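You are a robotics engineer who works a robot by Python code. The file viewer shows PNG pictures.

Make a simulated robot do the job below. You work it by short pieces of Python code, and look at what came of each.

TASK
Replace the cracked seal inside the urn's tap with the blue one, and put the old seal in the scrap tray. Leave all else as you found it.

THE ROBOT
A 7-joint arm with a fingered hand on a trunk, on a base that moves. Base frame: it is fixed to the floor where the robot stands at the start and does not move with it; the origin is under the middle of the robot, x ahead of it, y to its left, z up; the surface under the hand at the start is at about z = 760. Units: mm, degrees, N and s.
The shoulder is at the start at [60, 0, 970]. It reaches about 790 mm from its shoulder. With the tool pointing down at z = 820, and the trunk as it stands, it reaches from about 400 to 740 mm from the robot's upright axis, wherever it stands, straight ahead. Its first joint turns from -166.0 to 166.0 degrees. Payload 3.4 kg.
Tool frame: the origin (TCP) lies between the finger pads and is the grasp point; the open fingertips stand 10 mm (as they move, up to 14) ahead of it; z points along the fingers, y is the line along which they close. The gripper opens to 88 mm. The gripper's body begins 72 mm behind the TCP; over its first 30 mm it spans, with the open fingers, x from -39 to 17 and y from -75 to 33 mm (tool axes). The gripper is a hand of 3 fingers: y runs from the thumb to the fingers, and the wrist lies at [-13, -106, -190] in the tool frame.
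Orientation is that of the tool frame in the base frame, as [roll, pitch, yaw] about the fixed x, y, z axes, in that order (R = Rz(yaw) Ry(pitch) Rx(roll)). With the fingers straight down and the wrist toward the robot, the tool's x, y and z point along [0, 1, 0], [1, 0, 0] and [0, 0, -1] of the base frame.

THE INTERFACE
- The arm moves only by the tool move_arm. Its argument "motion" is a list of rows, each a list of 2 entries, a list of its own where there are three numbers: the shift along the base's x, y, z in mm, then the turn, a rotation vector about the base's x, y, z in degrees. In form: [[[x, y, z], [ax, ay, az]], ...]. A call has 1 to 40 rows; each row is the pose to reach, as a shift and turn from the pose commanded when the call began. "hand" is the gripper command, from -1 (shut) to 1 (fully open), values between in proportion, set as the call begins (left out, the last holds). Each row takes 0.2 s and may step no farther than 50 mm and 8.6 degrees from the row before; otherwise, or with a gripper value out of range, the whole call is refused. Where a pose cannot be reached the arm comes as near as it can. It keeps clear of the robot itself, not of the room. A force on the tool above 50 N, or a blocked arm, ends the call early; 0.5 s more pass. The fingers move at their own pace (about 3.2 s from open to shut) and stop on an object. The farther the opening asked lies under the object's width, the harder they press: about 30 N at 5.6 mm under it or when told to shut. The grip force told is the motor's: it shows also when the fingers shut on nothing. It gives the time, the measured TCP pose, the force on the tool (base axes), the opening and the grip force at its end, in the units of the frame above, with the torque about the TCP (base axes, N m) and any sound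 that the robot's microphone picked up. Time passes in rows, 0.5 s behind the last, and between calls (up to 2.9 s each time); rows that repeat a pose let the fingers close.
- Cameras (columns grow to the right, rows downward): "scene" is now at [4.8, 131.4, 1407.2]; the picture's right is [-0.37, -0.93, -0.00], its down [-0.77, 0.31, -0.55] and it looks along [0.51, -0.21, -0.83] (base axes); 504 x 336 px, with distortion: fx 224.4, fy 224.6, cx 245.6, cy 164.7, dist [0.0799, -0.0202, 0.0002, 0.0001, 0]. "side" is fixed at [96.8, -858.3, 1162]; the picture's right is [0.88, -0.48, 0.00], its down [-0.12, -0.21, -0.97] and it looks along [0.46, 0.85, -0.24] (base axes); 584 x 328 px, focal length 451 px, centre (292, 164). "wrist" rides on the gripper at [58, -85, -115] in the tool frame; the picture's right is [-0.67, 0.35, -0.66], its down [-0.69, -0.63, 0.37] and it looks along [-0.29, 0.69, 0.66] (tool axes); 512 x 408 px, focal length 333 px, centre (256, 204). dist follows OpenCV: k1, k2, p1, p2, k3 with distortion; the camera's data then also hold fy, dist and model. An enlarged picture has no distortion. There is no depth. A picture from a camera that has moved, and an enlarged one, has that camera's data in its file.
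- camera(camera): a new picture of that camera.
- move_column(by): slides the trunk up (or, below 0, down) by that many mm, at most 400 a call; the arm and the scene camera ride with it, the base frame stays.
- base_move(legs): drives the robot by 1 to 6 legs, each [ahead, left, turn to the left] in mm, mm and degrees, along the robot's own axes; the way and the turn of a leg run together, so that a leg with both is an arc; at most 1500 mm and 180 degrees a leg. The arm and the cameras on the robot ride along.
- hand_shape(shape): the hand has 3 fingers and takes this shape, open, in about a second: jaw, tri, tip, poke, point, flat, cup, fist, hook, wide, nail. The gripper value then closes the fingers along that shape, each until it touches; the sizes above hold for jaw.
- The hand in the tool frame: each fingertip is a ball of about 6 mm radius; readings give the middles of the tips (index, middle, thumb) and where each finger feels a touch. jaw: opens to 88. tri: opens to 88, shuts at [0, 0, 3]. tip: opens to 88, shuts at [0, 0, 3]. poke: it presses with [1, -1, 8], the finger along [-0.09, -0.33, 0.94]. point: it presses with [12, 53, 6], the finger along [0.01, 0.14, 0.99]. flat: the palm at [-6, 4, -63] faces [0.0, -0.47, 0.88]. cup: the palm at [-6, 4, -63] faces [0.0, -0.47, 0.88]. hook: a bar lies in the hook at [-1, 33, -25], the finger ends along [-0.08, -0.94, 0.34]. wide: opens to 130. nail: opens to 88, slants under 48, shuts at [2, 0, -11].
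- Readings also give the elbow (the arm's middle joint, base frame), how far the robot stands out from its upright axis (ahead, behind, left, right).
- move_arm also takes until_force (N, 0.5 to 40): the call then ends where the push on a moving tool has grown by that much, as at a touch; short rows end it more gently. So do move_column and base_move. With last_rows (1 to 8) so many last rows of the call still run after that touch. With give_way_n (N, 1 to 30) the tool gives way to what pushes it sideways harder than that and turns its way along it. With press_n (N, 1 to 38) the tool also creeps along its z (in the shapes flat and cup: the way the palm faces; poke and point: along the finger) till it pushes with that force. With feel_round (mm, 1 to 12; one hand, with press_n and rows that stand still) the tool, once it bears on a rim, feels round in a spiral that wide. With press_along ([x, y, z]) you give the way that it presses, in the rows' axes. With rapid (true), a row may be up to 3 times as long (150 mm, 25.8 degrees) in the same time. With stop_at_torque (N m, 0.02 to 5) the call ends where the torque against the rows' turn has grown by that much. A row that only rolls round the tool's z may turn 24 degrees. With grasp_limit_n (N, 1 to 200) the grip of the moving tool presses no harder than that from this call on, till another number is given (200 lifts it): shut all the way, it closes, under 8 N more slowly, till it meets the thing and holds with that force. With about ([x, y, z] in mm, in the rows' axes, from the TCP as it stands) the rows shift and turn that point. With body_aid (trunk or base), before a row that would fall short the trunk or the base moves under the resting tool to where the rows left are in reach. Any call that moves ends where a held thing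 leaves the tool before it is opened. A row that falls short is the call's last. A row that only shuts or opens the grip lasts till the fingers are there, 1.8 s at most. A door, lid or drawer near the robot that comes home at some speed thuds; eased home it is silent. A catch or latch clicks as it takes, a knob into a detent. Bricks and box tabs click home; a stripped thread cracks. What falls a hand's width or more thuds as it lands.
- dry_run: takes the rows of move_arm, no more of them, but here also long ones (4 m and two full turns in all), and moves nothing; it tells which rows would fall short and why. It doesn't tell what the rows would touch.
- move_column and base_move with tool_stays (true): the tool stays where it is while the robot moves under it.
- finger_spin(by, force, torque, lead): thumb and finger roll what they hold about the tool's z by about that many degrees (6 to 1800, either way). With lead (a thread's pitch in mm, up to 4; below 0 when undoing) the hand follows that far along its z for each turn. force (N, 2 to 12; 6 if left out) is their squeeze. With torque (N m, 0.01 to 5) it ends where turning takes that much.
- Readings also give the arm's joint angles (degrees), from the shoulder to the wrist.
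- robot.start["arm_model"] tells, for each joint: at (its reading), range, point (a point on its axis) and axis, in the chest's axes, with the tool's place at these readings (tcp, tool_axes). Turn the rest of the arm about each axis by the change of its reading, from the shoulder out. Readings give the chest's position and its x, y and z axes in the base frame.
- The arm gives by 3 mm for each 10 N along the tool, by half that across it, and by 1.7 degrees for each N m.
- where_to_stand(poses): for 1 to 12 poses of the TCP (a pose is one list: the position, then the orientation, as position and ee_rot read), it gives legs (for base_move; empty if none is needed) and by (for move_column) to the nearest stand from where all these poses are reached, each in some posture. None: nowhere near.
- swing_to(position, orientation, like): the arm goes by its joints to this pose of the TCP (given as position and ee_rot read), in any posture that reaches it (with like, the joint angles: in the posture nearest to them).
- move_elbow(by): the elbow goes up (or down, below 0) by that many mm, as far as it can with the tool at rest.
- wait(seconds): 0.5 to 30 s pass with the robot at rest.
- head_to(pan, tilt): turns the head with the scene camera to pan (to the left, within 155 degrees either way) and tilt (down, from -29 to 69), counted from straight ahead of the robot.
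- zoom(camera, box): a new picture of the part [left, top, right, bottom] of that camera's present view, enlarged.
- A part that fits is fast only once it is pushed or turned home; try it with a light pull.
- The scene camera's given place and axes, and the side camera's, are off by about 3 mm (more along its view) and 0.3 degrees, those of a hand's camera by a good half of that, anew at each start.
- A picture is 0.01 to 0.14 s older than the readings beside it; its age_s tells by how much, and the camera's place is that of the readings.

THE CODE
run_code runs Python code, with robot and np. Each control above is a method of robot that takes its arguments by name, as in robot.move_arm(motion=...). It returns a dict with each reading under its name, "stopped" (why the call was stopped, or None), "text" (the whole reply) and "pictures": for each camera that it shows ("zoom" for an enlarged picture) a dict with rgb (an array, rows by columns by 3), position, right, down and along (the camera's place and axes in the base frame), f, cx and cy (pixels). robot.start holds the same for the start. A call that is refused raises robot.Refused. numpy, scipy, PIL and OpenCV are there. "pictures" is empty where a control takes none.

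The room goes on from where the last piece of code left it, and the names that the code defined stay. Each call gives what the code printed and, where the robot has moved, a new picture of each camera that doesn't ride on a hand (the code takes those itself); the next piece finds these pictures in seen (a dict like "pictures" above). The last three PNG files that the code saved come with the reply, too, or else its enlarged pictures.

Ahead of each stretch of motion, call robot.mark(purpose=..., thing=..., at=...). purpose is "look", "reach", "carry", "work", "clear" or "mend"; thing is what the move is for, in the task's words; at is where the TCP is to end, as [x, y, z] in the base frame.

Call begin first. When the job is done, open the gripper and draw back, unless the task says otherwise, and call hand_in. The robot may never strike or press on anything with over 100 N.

Request:
begin()

```text
The code runs in /workdir/runs/start0.
t: 0.0
position: [419.2, -369.4, 1118.5]
ee_rot: [180.0, 0.0, 90.0]
ft_force: [0.1, 0.2, 0.1]
ft_torque: [0.01, 0.01, 0.02]
width: 87.4
grasp_force: 0.1
shape: jaw
fingertips: [[4.5, 48.6, 2.3], [-8.1, 49.3, 3.0], [0.5, -50.3, 0.6]]
joint angles: [50.1, 37.9, -18.7, 30.0, 43.8, 92.1, -52.9]
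elbow: [174.1, -147.5, 1156.9]
trunk travel left (down, up): [-443.0, 147.0]
robot x, y, heading: [-2.4, -4.3, 0.1]
stands out: [483.0, 245.0, 238.0, 431.0]
chest position: [-0.2, -0.4, 970.1]
chest axes: [[1.0, 0.0, 0.0004], [0.0, 1.0, 0.0002], [-0.0004, -0.0002, 1.0]]
head pan, tilt: [-21.9, 56.6]
at 0 s; pictures: scene, side
```

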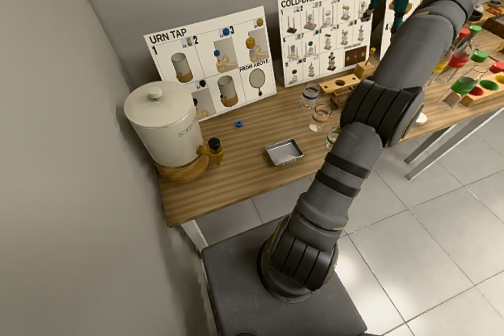

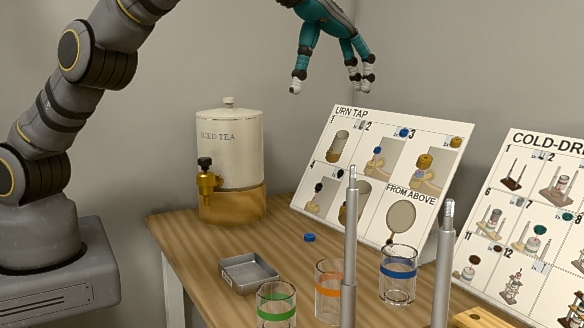

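```python
from PIL import Image
import json
def sv(r,name,key='zoom'):
    p=r['pictures'][key]; Image.fromarray(p['rgb']).save(name); print(name,p['rgb'].shape,{k:v for k,v in p.items() if k!='rgb'}); return p
z1=sv(robot.zoom(camera='scene',box=[140,0,290,125]),'z1.png')
z2=sv(robot.zoom(camera='side',box=[285,95,480,265]),'z2.png')
z3=sv(robot.zoom(camera='side',box=[170,85,290,235]),'z3.png')
print({k:v for k,v in robot.start.items() if k not in('pictures','text')})
```

```text
z1.png (332, 504, 3) {'position': array([   4.8,  131.4, 1407.2]), 'right': array([-3.731e-01, -9.278e-01, -3.000e-04]), 'down': array([-0.7744,  0.3116, -0.5507]), 'along': array([ 0.511 , -0.2052, -0.8347]), 'f': 620.9, 'cx': 334.2, 'cy': 439.5, 'age_s': 0.075}
z2.png (328, 584, 3) {'position': array([  96.8, -858.3, 1162. ]), 'right': array([ 0.8779, -0.4788,  0.    ]), 'down': array([-0.1154, -0.2116, -0.9705]), 'along': array([ 0.4647,  0.852 , -0.2411]), 'f': 869.4, 'cx': 117.4, 'cy': 133.1, 'age_s': 0.09}
z3.png (328, 584, 3) {'position': array([  96.8, -858.3, 1162. ]), 'right': array([ 0.8779, -0.4788,  0.    ]), 'down': array([-0.1154, -0.2116, -0.9705]), 'along': array([ 0.4647,  0.852 , -0.2411]), 'f': 985.3, 'cx': 427.6, 'cy': 172.7, 'age_s': 0.09}
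{'stopped': None, 't': 0.0, 'position': [419.2, -369.4, 1118.5], 'ee_rot': [180.0, 0.0, 90.0], 'ft_force': [0.1, 0.2, 0.1], 'ft_torque': [0.01, 0.01, 0.02], 'width': 87.4, 'grasp_force': 0.1, 'shape': 'jaw', 'fingertips': [[4.5, 48.6, 2.3], [-8.1, 49.3, 3.0], [0.5, -50.3, 0.6]], 'joint angles': [50.1, 37.9, -18.7, 30.0, 43.8, 92.1, -52.9], 'elbow': [174.1, -147.5, 1156.9], 'trunk travel left (down, up)': [-443.0, 147.0], 'robot x, y, heading': [-2.4, -4.3, 0.1], 'stands out': [483.0, 245.0, 238.0, 431.0], 'chest position': [-0.2, -0.4, 970.1], 'chest axes': [[1.0, 0.0, 0.0004], [0.0, 1.0, 0.0002], [-0.0004, -0.0002, 1.0]], 'head pan, tilt': [-21.9, 56.6], 'arm_model': {'at': [50.05, 37.89, -18.66, 30.01, 43.8, 92.07, -52.91], 'range': [[-164.0, 164.0], [-84.0, 118.0], [-147.0, 147.0], [2.0, 147.0], [-164.0, 164.0], [-115.0, 115.0], [-172.0, 172.0]], 'point': [[60.3, 0.1, -153.2], [60.4, 0.2, 0.3], [91.2, -36.6, 62.0], [171.2, -149.1, 185.9], [216.6, -213.3, 255.7], [313.5, -381.6, 338.5], [355.7, -381.7, 282.6]], 'axis': [[-0.0004, -0.0002, -1.0], [0.7666, 0.6421, -0.0004], [0.3946, -0.4707, 0.7891], [0.8884, 0.4147, -0.1969], [0.4591, -0.7971, 0.3924], [0.6372, 0.6032, 0.4797], [0.6021, -0.0011, -0.7984]], 'slides': [False, False, False, False, False, False, False], 'tcp': [419.5, -369.2, 148.7], 'tool_axes': [[0.0006, 1.0, -0.0009], [1.0, -0.0006, 0.0003], [0.0003, -0.0009, -1.0]]}}
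at 0 s; pictures: z1.png, z2.png, z3.png
```

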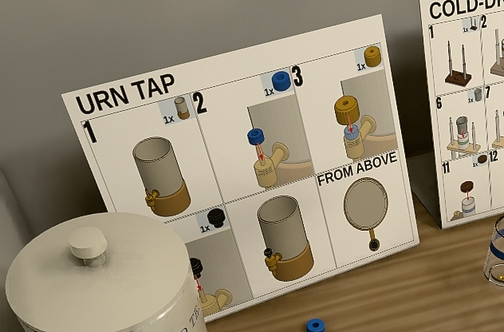

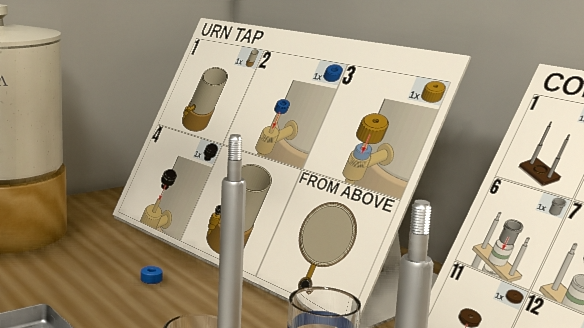

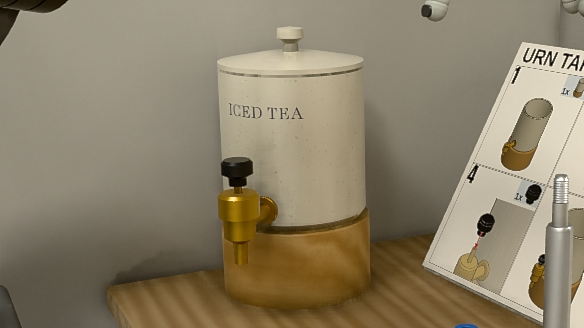

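```python
def zm(cam,box,name,scale=2):
    p=robot.zoom(camera=cam,box=box)['pictures']['zoom']
    im=Image.fromarray(p['rgb']); im=im.resize((im.width*scale,im.height*scale),Image.LANCZOS); im.save(name)
    print(name,p['rgb'].shape,{k:v for k,v in p.items() if k!='rgb'}); return p
a=zm('side',[355,120,455,192],'z1.png')
a=zm('side',[295,160,375,220],'z2.png')
tapS=zm('side',[170,150,250,210],'z3.png')
```

```text
z1.png (328, 584, 3) {'position': array([  96.8, -858.3, 1162. ]), 'right': array([ 0.8779, -0.4788,  0.    ]), 'down': array([-0.1154, -0.2116, -0.9705]), 'along': array([ 0.4647,  0.852 , -0.2411]), 'f': 2052.7, 'cx': -222.8, 'cy': 200.4, 'age_s': 0.09}
z2.png (328, 584, 3) {'position': array([  96.8, -858.3, 1162. ]), 'right': array([ 0.8779, -0.4788,  0.    ]), 'down': array([-0.1154, -0.2116, -0.9705]), 'along': array([ 0.4647,  0.852 , -0.2411]), 'f': 2463.2, 'cx': 56.9, 'cy': 21.9, 'age_s': 0.09}
z3.png (328, 584, 3) {'position': array([  96.8, -858.3, 1162. ]), 'right': array([ 0.8779, -0.4788,  0.    ]), 'down': array([-0.1154, -0.2116, -0.9705]), 'along': array([ 0.4647,  0.852 , -0.2411]), 'f': 2463.2, 'cx': 740.3, 'cy': 76.5, 'age_s': 0.09}
at 0 s; pictures: z1.png, z2.png, z3.png
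```

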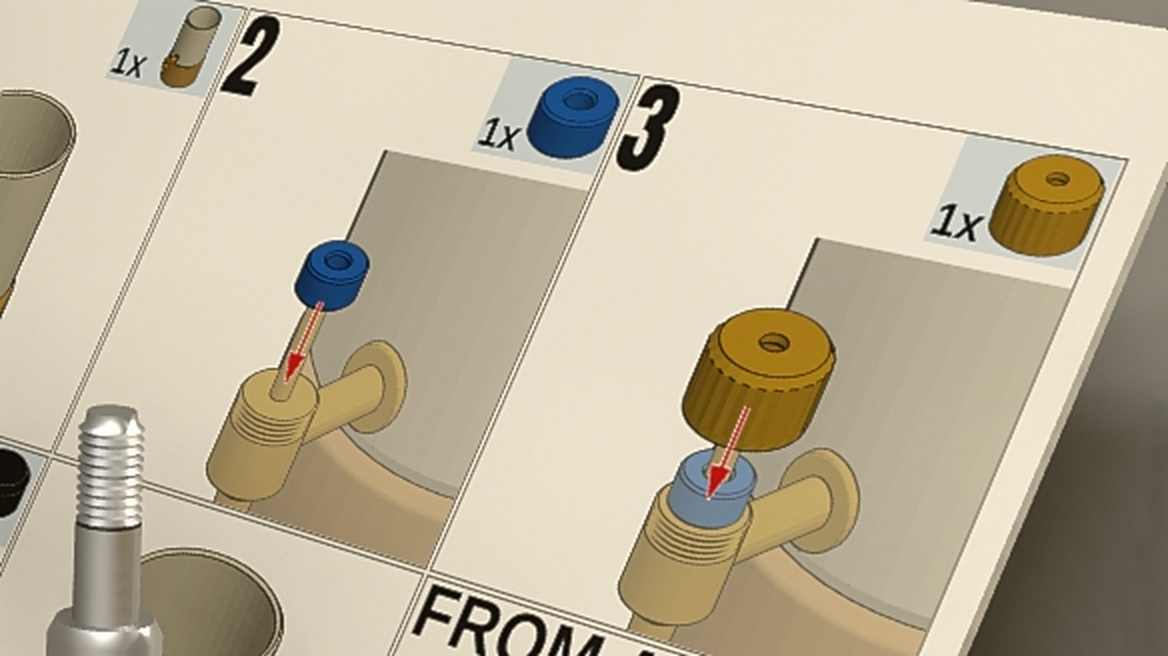

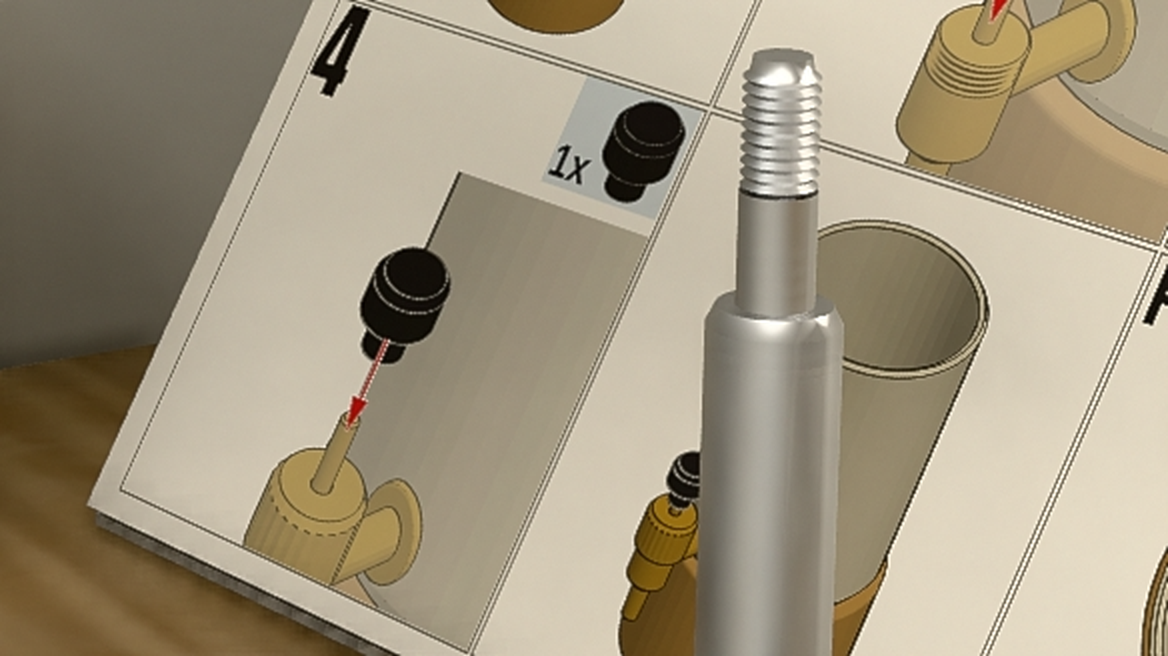

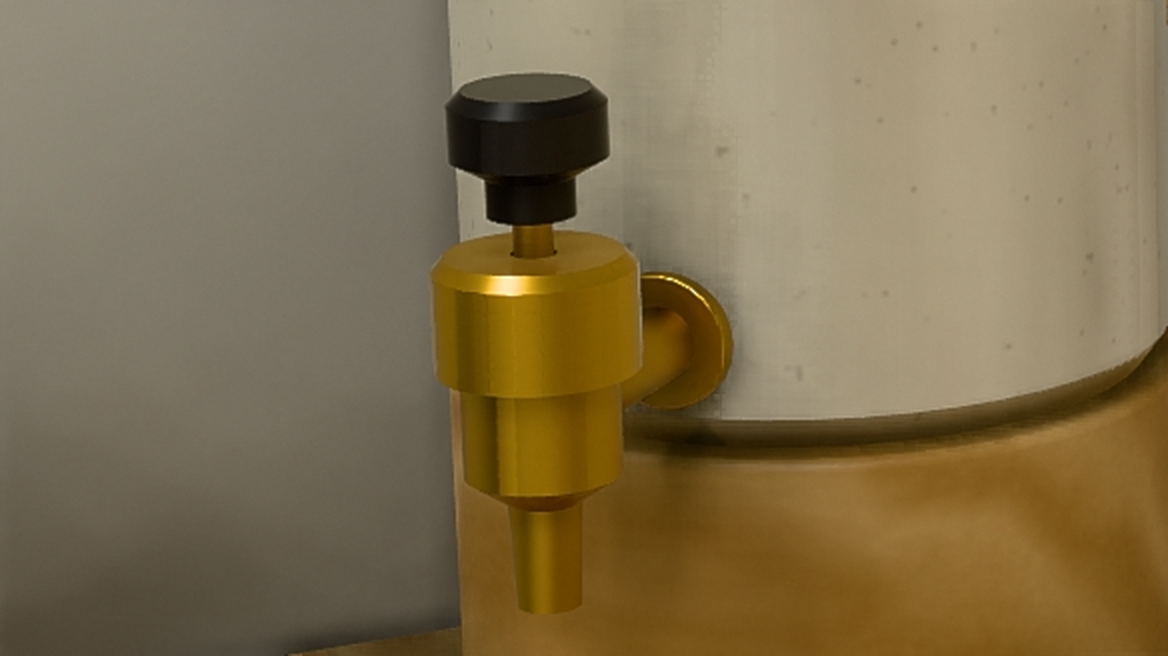

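```python
a=zm('scene',[192,14,276,74],'z1.png')
a=zm('scene',[185,65,270,122],'z2.png')
tapC=zm('scene',[180,115,264,171],'z3.png')
```

```text
z1.png (332, 504, 3) {'position': array([   4.8,  131.4, 1407.2]), 'right': array([-3.731e-01, -9.278e-01, -3.000e-04]), 'down': array([-0.7744,  0.3116, -0.5507]), 'along': array([ 0.511 , -0.2052, -0.8347]), 'f': 1307.1, 'cx': 318.4, 'cy': 851.4, 'age_s': 0.075}
z2.png (332, 504, 3) {'position': array([   4.8,  131.4, 1407.2]), 'right': array([-3.731e-01, -9.278e-01, -3.000e-04]), 'down': array([-0.7744,  0.3116, -0.5507]), 'along': array([ 0.511 , -0.2052, -0.8347]), 'f': 1333.4, 'cx': 358.2, 'cy': 583.2, 'age_s': 0.075}
z3.png (332, 504, 3) {'position': array([   4.8,  131.4, 1407.2]), 'right': array([-3.731e-01, -9.278e-01, -3.000e-04]), 'down': array([-0.7744,  0.3116, -0.5507]), 'along': array([ 0.511 , -0.2052, -0.8347]), 'f': 1335.2, 'cx': 391.1, 'cy': 294.1, 'age_s': 0.075}
at 0 s; pictures: z1.png, z2.png, z3.png
```

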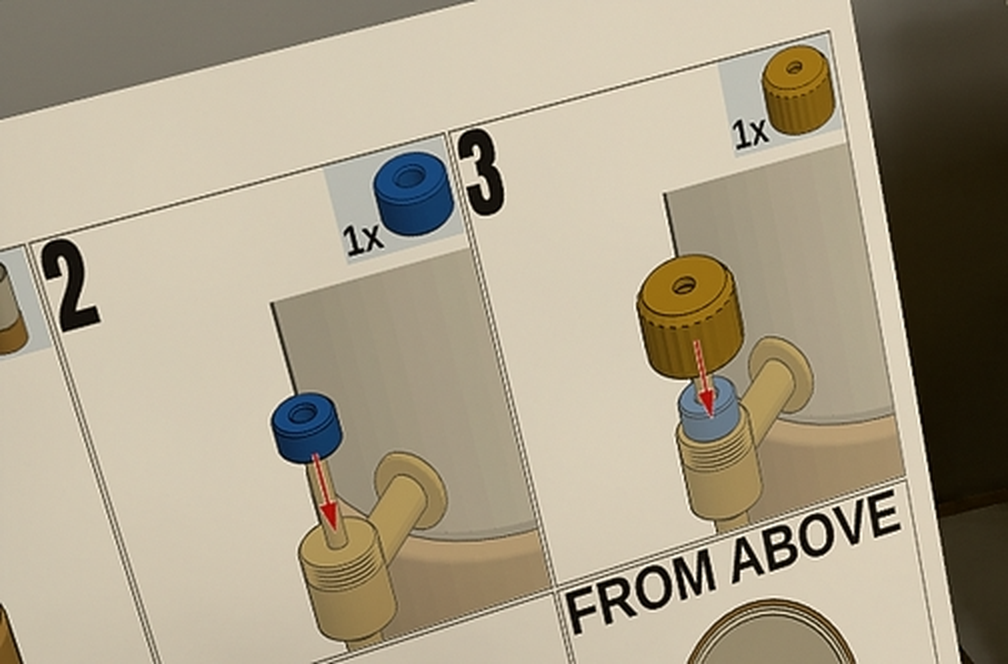

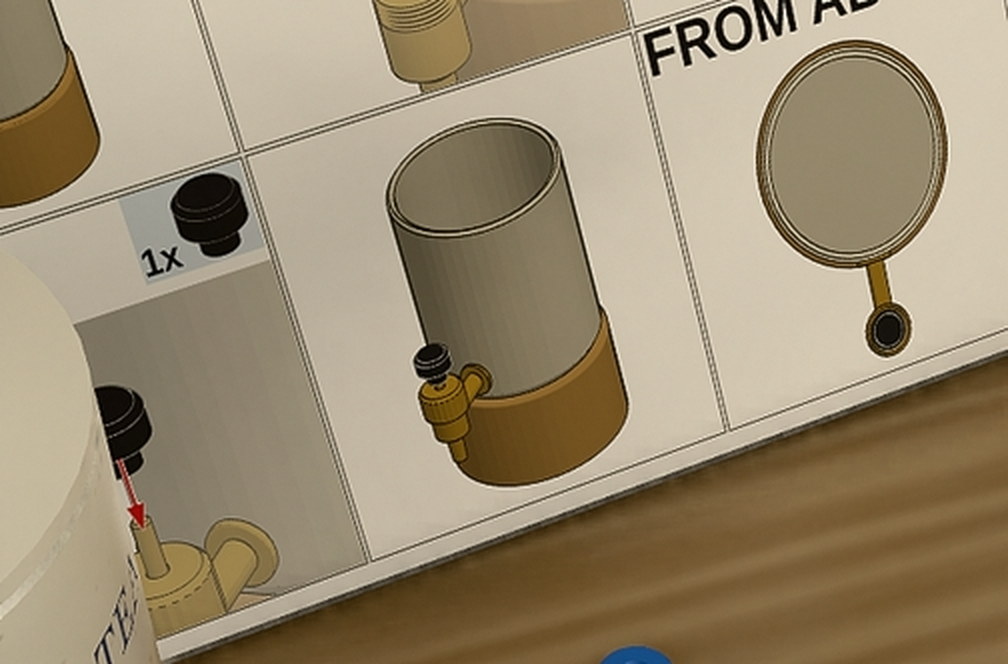

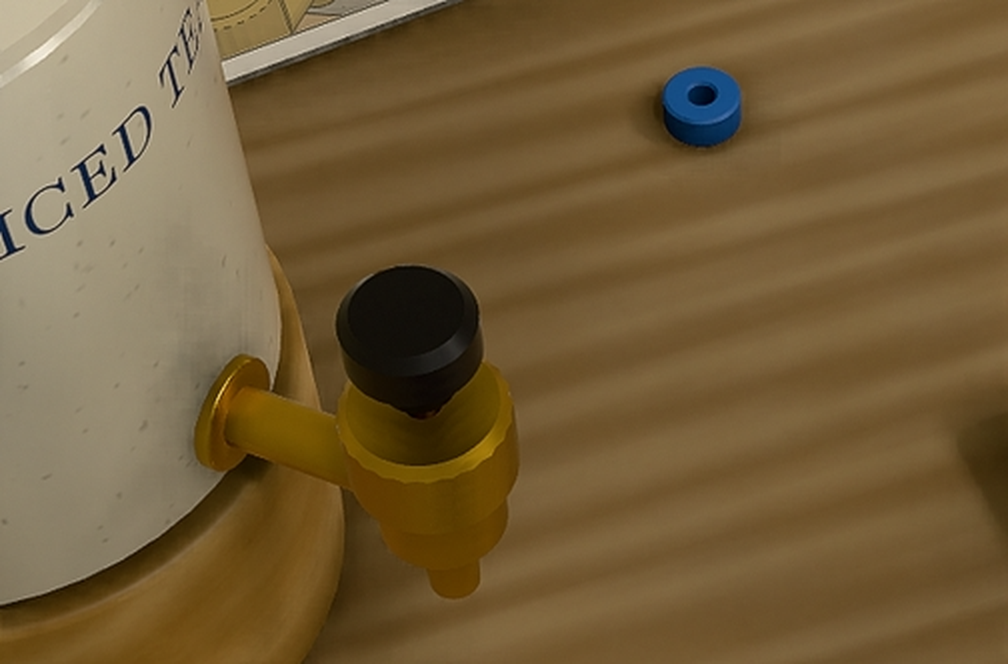

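```python
def ray(p,u,v,s=1):
    if s!=1: u=(u+0.5)/s-0.5; v=(v+0.5)/s-0.5
    d=np.array(p['right'])*(u-p['cx'])/p['f']+np.array(p['down'])*(v-p['cy'])/p['f']+np.array(p['along'])
    return np.array(p['position'],float),d/np.linalg.norm(d)
def tri(*rays):
    A=np.zeros((3,3));b=np.zeros(3)
    for o,d in rays:
        M=np.eye(3)-np.outer(d,d);A+=M;b+=M@o
    x=np.linalg.solve(A,b)
    return x,[float(np.linalg.norm((x-o)-d*((x-o)@d))) for o,d in rays]
def onz(r,z):
    o,d=r; return o+d*(z-o[2])/d[2]
def proj(p,X,s=1):
    d=np.array(X,float)-p['position']; z=d@p['along']
    u=p['cx']+p['f']*(d@p['right'])/z; v=p['cy']+p['f']*(d@p['down'])/z
    return np.stack([(u+0.5)*s-0.5,(v+0.5)*s-0.5],-1)
np.set_printoptions(precision=2,suppress=True,linewidth=150)
print('knob top',tri(ray(tapS,526,87,2),ray(tapC,408,309,2)))
print('spout',tri(ray(tapS,551,607,2),ray(tapC,455,580,2)))
sealS=zm('side',[280,215,340,260],'z1.png')
trS=zm('side',[140,190,340,328],'z2.png')
trC=zm('scene',[150,80,350,230],'z3.png')
```

```text
knob top (array([388.05,  67.26, 940.98]), [2.668668310773732, 2.668668310773805])
spout (array([388.25,  67.88, 831.74]), [2.49127045370096, 2.4912704537010883])
z1.png (328, 584, 3) {'position': array([  96.8, -858.3, 1162. ]), 'right': array([ 0.88, -0.48,  0.  ]), 'down': array([-0.12, -0.21, -0.97]), 'along': array([ 0.46,  0.85, -0.24]), 'f': 3284.3, 'cx': 160.8, 'cy': -371.7, 'age_s': 0.09}
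z2.png (328, 584, 3) {'position': array([  96.8, -858.3, 1162. ]), 'right': array([ 0.88, -0.48,  0.  ]), 'down': array([-0.12, -0.21, -0.97]), 'along': array([ 0.46,  0.85, -0.24]), 'f': 1071.0, 'cx': 415.6, 'cy': -61.8, 'age_s': 0.09}
z3.png (332, 504, 3) {'position': array([   4.8,  131.4, 1407.2]), 'right': array([-0.37, -0.93, -0.  ]), 'down': array([-0.77,  0.31, -0.55]), 'along': array([ 0.51, -0.21, -0.83]), 'f': 501.4, 'cx': 242.6, 'cy': 186.9, 'age_s': 0.075}
at 0 s; pictures: z1.png, z2.png, z3.png
```

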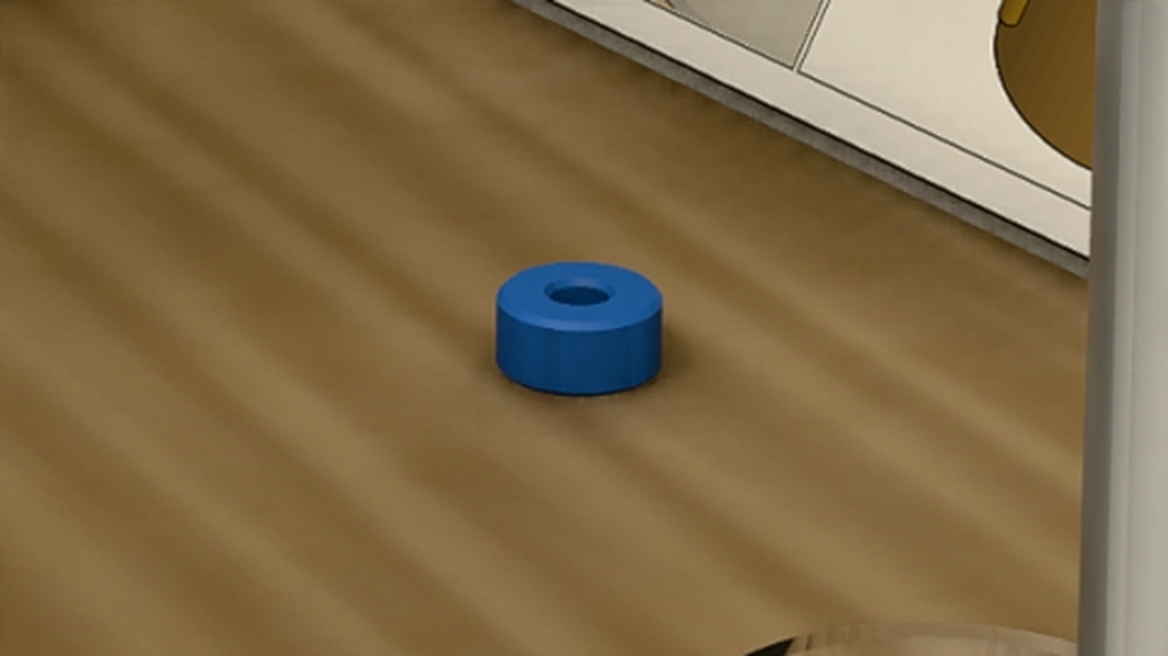

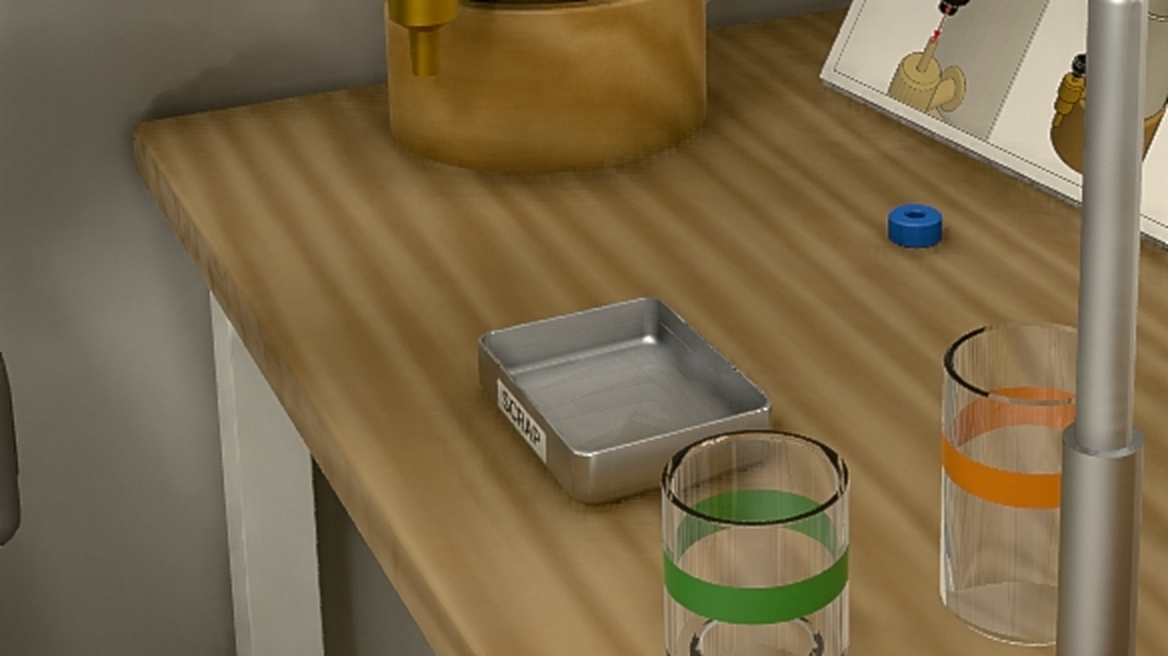

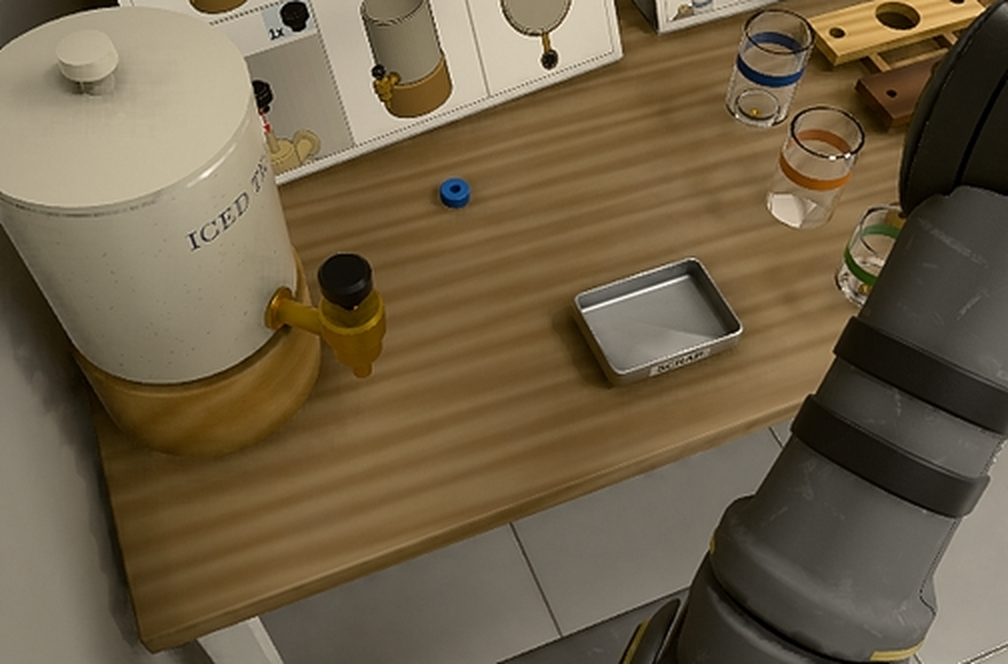

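```python
print('seal top',tri(ray(sealS,579,292,2),ray(tapC,702,94,2)))
for n,(a,b) in dict(tl=((484,338),(575,299)),bl=((582,455),(612,375)),br=((770,408),(742,328)),tr=((652,297),(695,258))).items():
    print(n,tri(ray(trS,*a,2),ray(trC,*b,2)))
print('table corner',tri(ray(trS,136,125,2),ray(trC,140,641,2)))
print('lid knob',tri(ray(z3,289.5,28.5),ray(trC,86,50,2)))
# sizes with side camera
ax=np.array([388.1,67.5])
def onaxis(p,u,v,s,ax):
    o,d=ray(p,u,v,s); n=np.array([*(ax-o[:2]),0]); n/=np.linalg.norm(n)
    t=((np.array([*ax,0])-o)@n)/(d@n); X=o+t*d
    return (X[:2]-ax)@np.array([n[1],-n[0]]),X[2]
for n,(u,v) in dict(ktop=(526,87),kl=(446,104),kr=(608,101),kl2=(448,160),kr2=(609,153),nl=(487,216),nr=(576,213),sl=(513,240),sr=(553,240),btop=(533,252),bl=(431,272),br=(640,266),bl2=(436,376),br2=(642,368),bodyl=(465,478),bodyr=(623,472),sp=(551,607)).items():
    print(n,np.array(onaxis(tapS,u,v,2,ax)))
w=robot.camera(camera='wrist'); p=sv(w,'w.png','wrist')
hs=zm('side',[260,0,400,105],'z1.png')
urnC=zm('scene',[110,70,240,190],'z2.png')
```

```text
seal top (array([573.55, -69.84, 775.94]), [3.5933301303880865, 3.593330130388213])
tl (array([ 378.48, -101.61,  795.3 ]), [32.85983462609699, 32.85983462609701])
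bl (array([ 380.42, -129.31,  730.84]), [0.22920536975896835, 0.22920536975891664])
br (array([ 386.82, -234.36,  779.39]), [28.043961815054388, 28.043961815054324])
tr (array([ 390.15, -193.  ,  828.03]), [6.243071502098024, 6.243071502098188])
table corner (array([288.25, 261.49, 760.22]), [2.3181005737103155, 2.3181005737102383])
lid knob (array([ 484.98,  165.58, 1057.43]), [2.7975707909188023, 2.797570790918846])
ktop [ -1.99 939.12]
kl [-17.68 936.38]
kr [ 13.9  935.54]
kl2 [-17.85 924.96]
kr2 [ 13.65 924.88]
nl [-10.82 913.11]
nr [  6.64 912.85]
sl [ -5.97 907.91]
sr [  1.87 907.5 ]
btop [ -2.17 905.23]
bl [-22.31 902.15]
br [ 18.8  901.22]
bl2 [-22.41 880.54]
br2 [ 18.33 879.88]
bodyl [-17.77 858.82]
bodyr [ 13.65 858.16]
sp [ -1.98 830.32]
w.png (408, 512, 3) {'position': array([ 333.1, -311.3, 1234.2]), 'right': array([ 0.35, -0.67,  0.66]), 'down': array([-0.63, -0.68, -0.37]), 'along': array([ 0.69, -0.29, -0.66]), 'f': 333.0, 'cx': 256.0, 'cy': 204.0, 'age_s': 0.085}
z1.png (328, 584, 3) {'position': array([  96.8, -858.3, 1162. ]), 'right': array([ 0.88, -0.48,  0.  ]), 'down': array([-0.12, -0.21, -0.97]), 'along': array([ 0.46,  0.85, -0.24]), 'f': 1407.5, 'cx': 173.3, 'cy': 512.3, 'age_s': 0.09}
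z2.png (332, 504, 3) {'position': array([   4.8,  131.4, 1407.2]), 'right': array([-0.37, -0.93, -0.  ]), 'down': array([-0.77,  0.31, -0.55]), 'along': array([ 0.51, -0.21, -0.83]), 'f': 627.6, 'cx': 444.3, 'cy': 261.1, 'age_s': 0.075}
at 0 s; pictures: w.png, z1.png, z2.png
```

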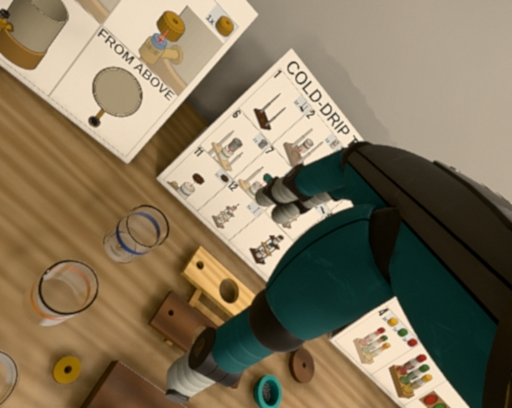

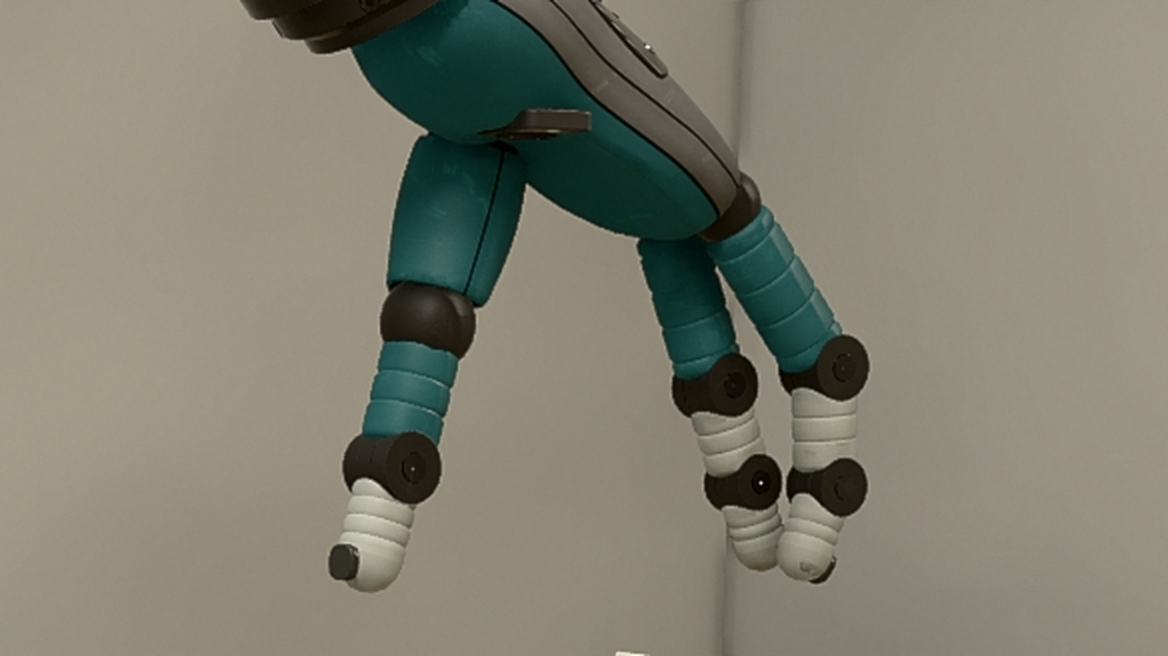

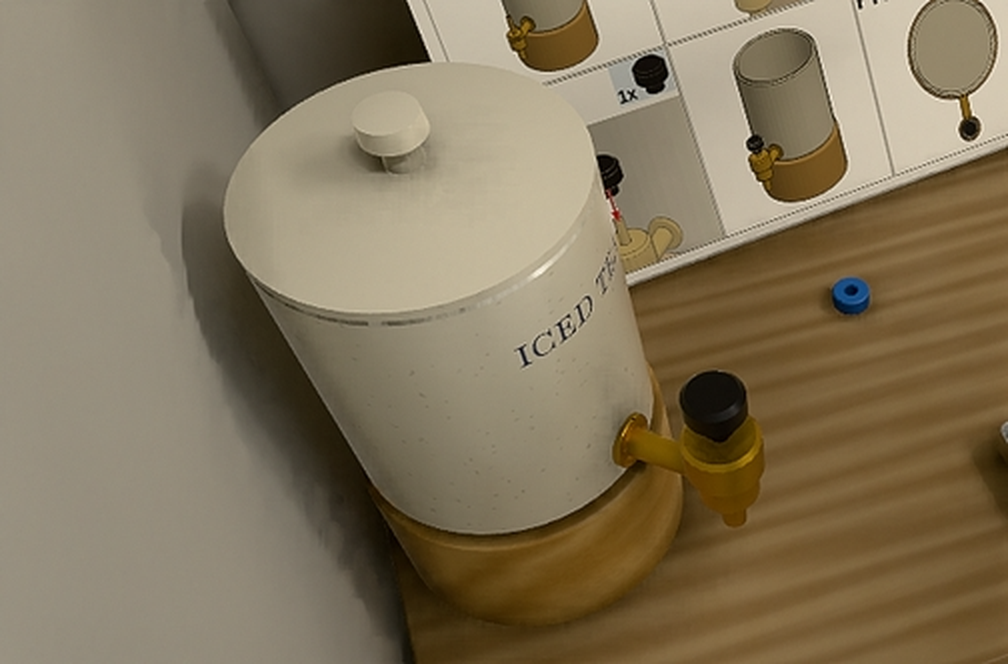

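```python
from scipy.spatial.transform import Rotation as Rot
for n,b in dict(a=(575,299),b=(612,375),c=(742,328),d=(695,258)).items(): print(n,onz(ray(trC,*b,2),785))
for n,b in dict(a=(484,338),b=(582,455),c=(770,408),d=(652,297)).items(): print(n,onz(ray(trS,*b,2),785))
poses=[[388,67,930,180,0,60],[388,67,890,180,0,55],[388,67,890,180,0,90],[388,67,890,180,0,150],[388,67,980,180,0,90],[573,-70,770,180,0,70],[480,-30,780,180,0,70],[420,-170,790,180,0,70]]
print(robot.where_to_stand(poses=poses)['text'])
for P in poses:
    print(P,robot.where_to_stand(poses=[P])['text'])
p0=np.array(robot.start['position'])
rows=[[list(np.array([388,67,1000])-p0),[0,0,-30]],[list(np.array([388,67,930])-p0),[0,0,-30]]]+[[list(np.array([388,67,890])-p0),[0,0,a]] for a in range(-40,130,15)]
print(robot.dry_run(motion=rows)['text'])
a=zm('scene',[205,35,241,68],'z1.png')
a=zm('side',[300,180,335,218],'z2.png')
```

```text
a [ 425.1  -112.67  785.  ]
b [ 350.1  -108.38  785.  ]
c [ 351.82 -219.71  785.  ]
d [ 426.87 -219.68  785.  ]
a [ 345.91 -117.59  785.  ]
b [ 345.03 -220.73  785.  ]
c [ 418.29 -221.8   785.  ]
d [ 418.73 -114.97  785.  ]
legs: []
by: 0.0
[388, 67, 930, 180, 0, 60] legs: []
by: 0.0
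[388, 67, 890, 180, 0, 55] legs: []
by: 0.0
[388, 67, 890, 180, 0, 90] legs: []
by: 0.0
[388, 67, 890, 180, 0, 150] legs: []
by: 0.0
[388, 67, 980, 180, 0, 90] legs: []
by: 0.0
[573, -70, 770, 180, 0, 70] legs: []
by: 0.0
[480, -30, 780, 180, 0, 70] legs: []
by: 0.0
[420, -170, 790, 180, 0, 70] legs: []
by: 0.0
every row is in reach
fingertips at the last pose, as now bent (base frame): [[356.0, 104.0, 888.0], [367.0, 113.0, 887.0], [417.0, 26.0, 889.0]]
z1.png (332, 504, 3) {'position': array([   4.8,  131.4, 1407.2]), 'right': array([-0.37, -0.93, -0.  ]), 'down': array([-0.77,  0.31, -0.55]), 'along': array([ 0.51, -0.21, -0.83]), 'f': 2359.5, 'cx': 485.4, 'cy': 1331.9, 'age_s': 0.075}
z2.png (328, 584, 3) {'position': array([  96.8, -858.3, 1162. ]), 'right': array([ 0.88, -0.48,  0.  ]), 'down': array([-0.12, -0.21, -0.97]), 'along': array([ 0.46,  0.85, -0.24]), 'f': 3889.3, 'cx': 71.9, 'cy': -138.1, 'age_s': 0.09}
at 0 s; pictures: scene, side, z1.png, z2.png
```

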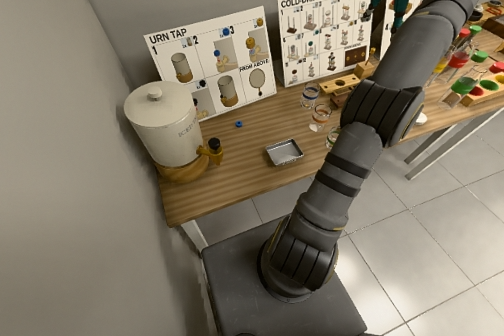

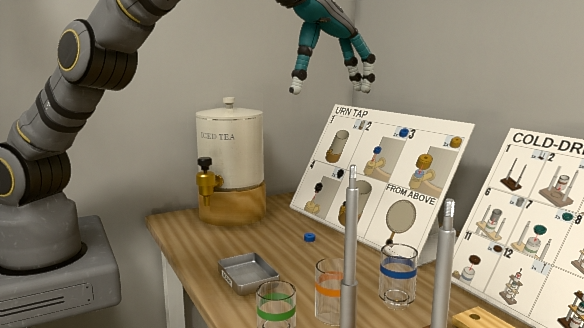

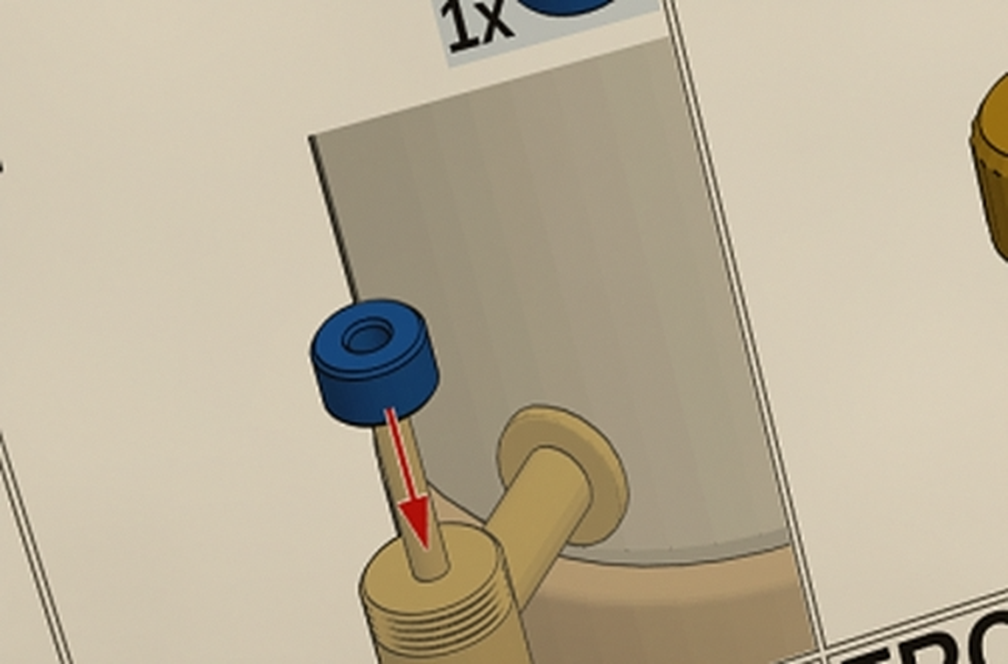

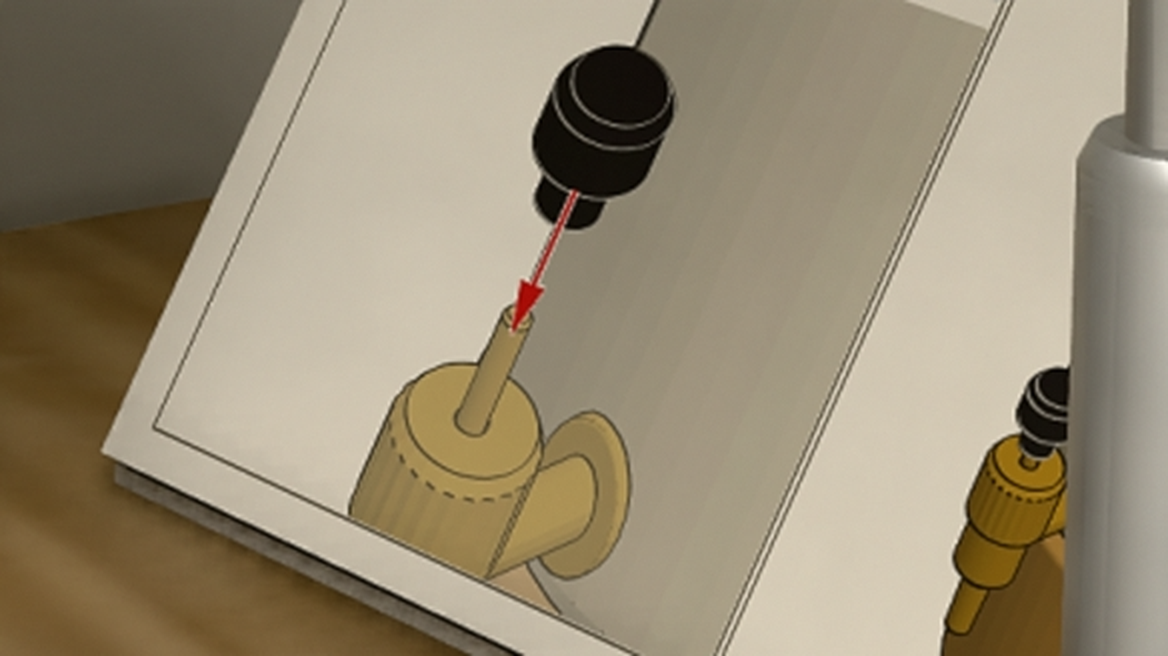

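```python
S={'pos':np.array(robot.start['position']),'phi':0.0,'r':robot.start}
def show(r):
    S['r']=r
    keys=['stopped','t','position','ee_rot','ft_force','ft_torque','width','grasp_force','fingertips','joint angles','elbow']
    skip=set(keys)|{'text','pictures','shape','trunk travel left (down, up)','robot x, y, heading','stands out','chest axes','head pan, tilt'}
    print(' | '.join(f"{k}: {r[k]}" for k in keys if k in r), {k:v for k,v in r.items() if k not in skip})
def hv(w): return float(np.clip(w/44-1,-1,1))
def path(pts,phi=None,step=25,rstep=7,blend=25,nmin=2):
    P=[S['pos']]+[np.array(p,float) for p in pts]
    Q=[P[0]]
    for i in range(1,len(P)-1):
        a,b,c=P[i-1],P[i],P[i+1]
        la,lc=np.linalg.norm(a-b),np.linalg.norm(c-b)
        a2=b+(a-b)/la*min(blend,la/2); c2=b+(c-b)/lc*min(blend,lc/2)
        for t in np.linspace(0,1,12): Q.append((1-t)**2*a2+2*t*(1-t)*b+t*t*c2)
    Q.append(P[-1]); Q=np.array(Q)
    s=np.r_[0,np.cumsum(np.linalg.norm(np.diff(Q,axis=0),axis=1))]
    dphi=0 if phi is None else phi-S['phi']
    n=int(max(nmin,np.ceil(1.5*s[-1]/step),np.ceil(1.5*abs(dphi)/rstep))); n=min(n,40)
    t=np.arange(1,n+1)/n; e=3*t*t-2*t**3
    return [[[float(np.interp(k*s[-1],s,Q[:,j])-P[0][j]) for j in range(3)],[0,0,float(k*dphi)]] for k in e]
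def go(pts,phi=None,step=25,rstep=7,blend=25,nmin=2,hold=0,**kw):
    rows=path(pts,phi,step,rstep,blend,nmin); rows+=[rows[-1]]*hold
    r=robot.move_arm(motion=rows,**kw)
    if r['stopped'] or any(k in kw for k in('press_n','give_way_n')):
        S['pos']=np.array(r['position']); S['phi']=(r['ee_rot'][2]-90+180)%360-180; print(r['text'])
    else:
        S['pos']=np.array(pts[-1],float); S['phi']=S['phi'] if phi is None else phi
    show(r); return r
robot.mark(purpose='reach',thing="knob of the urn's tap",at=[388,67,933])
r=go([[388,67,1030],[388,67,972]],phi=-20,step=42,blend=60,hand=hv(54))
print(r['text'])
w1=sv(robot.camera(camera='wrist'),'w.png','wrist')
s1=zm('side',[150,110,270,200],'z1.png')
```

```text
stopped: None | t: 4.8 | position: [386.8, 67.2, 972.7] | ee_rot: [179.9, 0.0, 70.0] | ft_force: [0.8, -0.3, 0.8] | ft_torque: [-0.02, 0.04, 0.01] | width: 54.8 | grasp_force: 0.0 | fingertips: [[4.4, 32.8, 2.6], [-8.9, 33.0, 2.8], [0.5, -33.8, 3.0]] | joint angles: [28.0, -29.9, 38.8, 129.5, -0.9, 42.2, 32.8] | elbow: [-26.5, 71.0, 1208.4] {"joints allow a turn about the tool's z of": [0.0, -200.0], 'chest position': [-0.0, 0.2, 967.4]}
t: 4.8
position: [386.8, 67.2, 972.7]
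ee_rot: [179.9, 0.0, 70.0]
ft_force: [0.8, -0.3, 0.8]
ft_torque: [-0.02, 0.04, 0.01]
width: 54.8
grasp_force: 0.0
shape: jaw
fingertips: [[4.4, 32.8, 2.6], [-8.9, 33.0, 2.8], [0.5, -33.8, 3.0]]
joint angles: [28.0, -29.9, 38.8, 129.5, -0.9, 42.2, 32.8]
elbow: [-26.5, 71.0, 1208.4]
joints allow a turn about the tool's z of: [0.0, -200.0]
trunk travel left (down, up): [-443.0, 147.0]
robot x, y, heading: [-2.4, -4.3, 0.1]
stands out: [442.0, 245.0, 239.0, 237.0]
chest position: [-0.0, 0.2, 967.4]
chest axes: [[1.0, 0.0, 0.0007], [0.0, 1.0, -0.0007], [-0.0007, 0.0007, 1.0]]
head pan, tilt: [-21.9, 56.6]
w.png (408, 512, 3) {'position': array([ 328. ,  150.6, 1087.1]), 'right': array([ 0.1 , -0.75,  0.66]), 'down': array([-0.83, -0.43, -0.37]), 'along': array([ 0.56, -0.51, -0.66]), 'f': 333.0, 'cx': 256.0, 'cy': 204.0, 'age_s': 0.092}
z1.png (328, 584, 3) {'position': array([  96.8, -858.3, 1162. ]), 'right': array([ 0.88, -0.48,  0.  ]), 'down': array([-0.12, -0.21, -0.97]), 'along': array([ 0.46,  0.85, -0.24]), 'f': 1642.1, 'cx': 590.8, 'cy': 196.8, 'age_s': 0.064}
at 5 s; pictures: scene, side, w.png, z1.png
```

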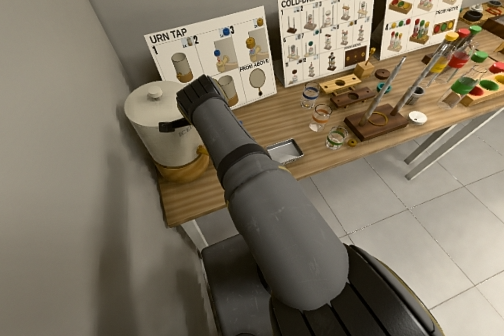

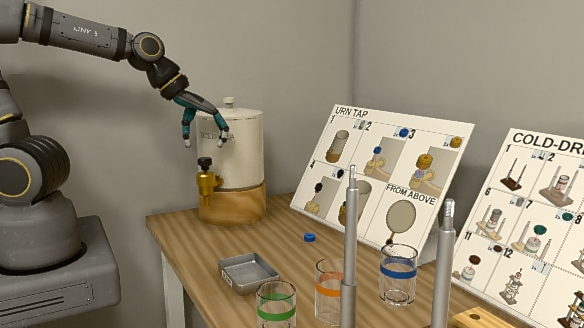

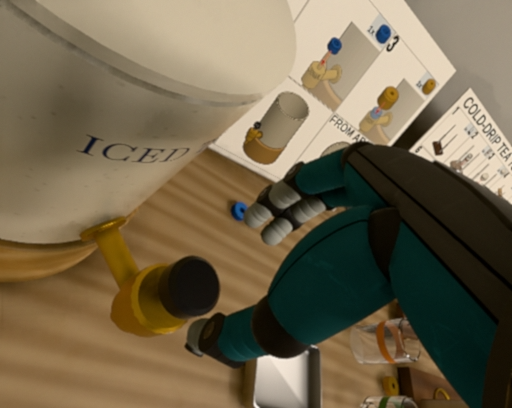

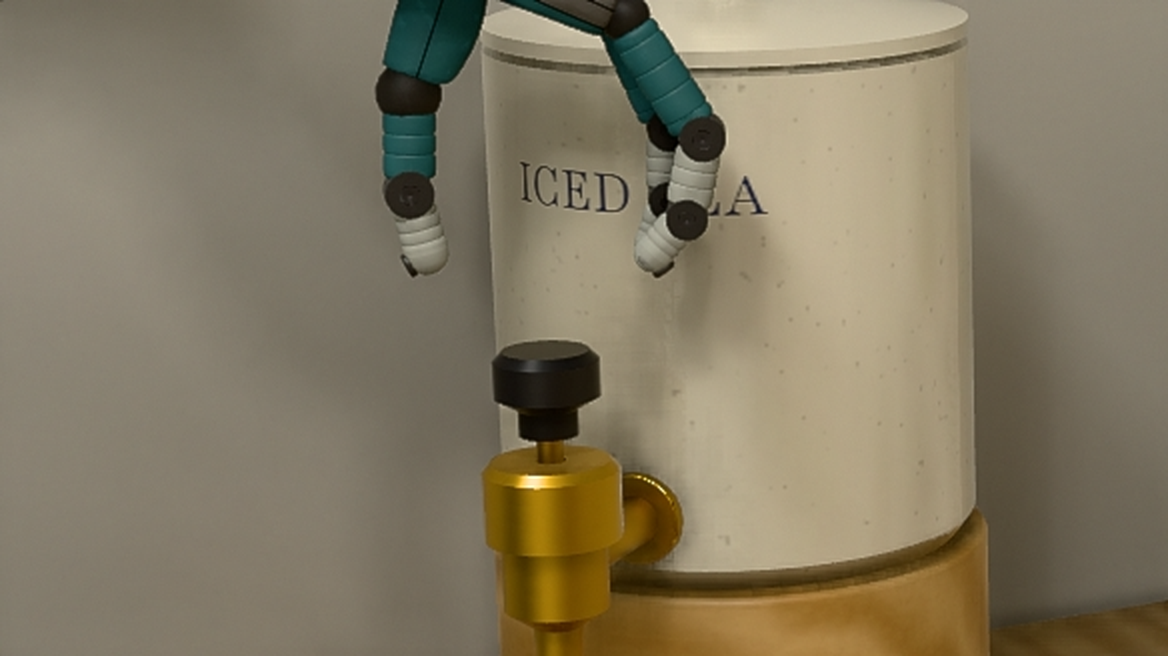

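```python
from PIL import ImageDraw
def Rof(r): return Rot.from_euler('xyz',r['ee_rot'],degrees=True).as_matrix()
def tips(r): return np.array(r['position'])+np.array(r['fingertips'])@Rof(r).T
def circ(c,rad,n=48):
    t=np.linspace(0,2*np.pi,n,endpoint=False); return np.array(c,float)+rad*np.c_[np.cos(t),np.sin(t),0*t]
def overlay(p,name,circles=(),r=None,s=2):
    im=Image.fromarray(p['rgb']); im=im.resize((im.width*s,im.height*s),Image.LANCZOS); d=ImageDraw.Draw(im)
    for c,rad in circles:
        for u,v in proj(p,circ(c,rad),s): d.ellipse([u-1,v-1,u+1,v+1],fill='red')
    if r is not None:
        for t in tips(r):
            u,v=proj(p,t,s); R=6*p['f']*s/((t-p['position'])@p['along']); d.ellipse([u-R,v-R,u+R,v+R],outline='lime')
    im.save(name)
def Z(cam,box): return robot.zoom(camera=cam,box=box)['pictures']['zoom']
r1=S['r']
wz1=Z('wrist',[95,190,315,365]); sz1=Z('side',[160,125,250,195])
C=[((388,67.5,940),13),((388,67.5,937),15.8),((388,67.5,925),15.8),((388,67.5,902),20.5),((388,67.5,880),20.5)]
overlay(wz1,'z1.png',C,r1); overlay(sz1,'z2.png',C,r1)
wz1b=Z('wrist',[105,245,230,345]); overlay(wz1b,'z3.png')
print(tips(r1))
```

```text
[[419.13  60.11 970.16]
 [414.77  47.55 969.96]
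 [355.21  79.23 969.64]]
at 5 s; pictures: z1.png, z2.png, z3.png
```

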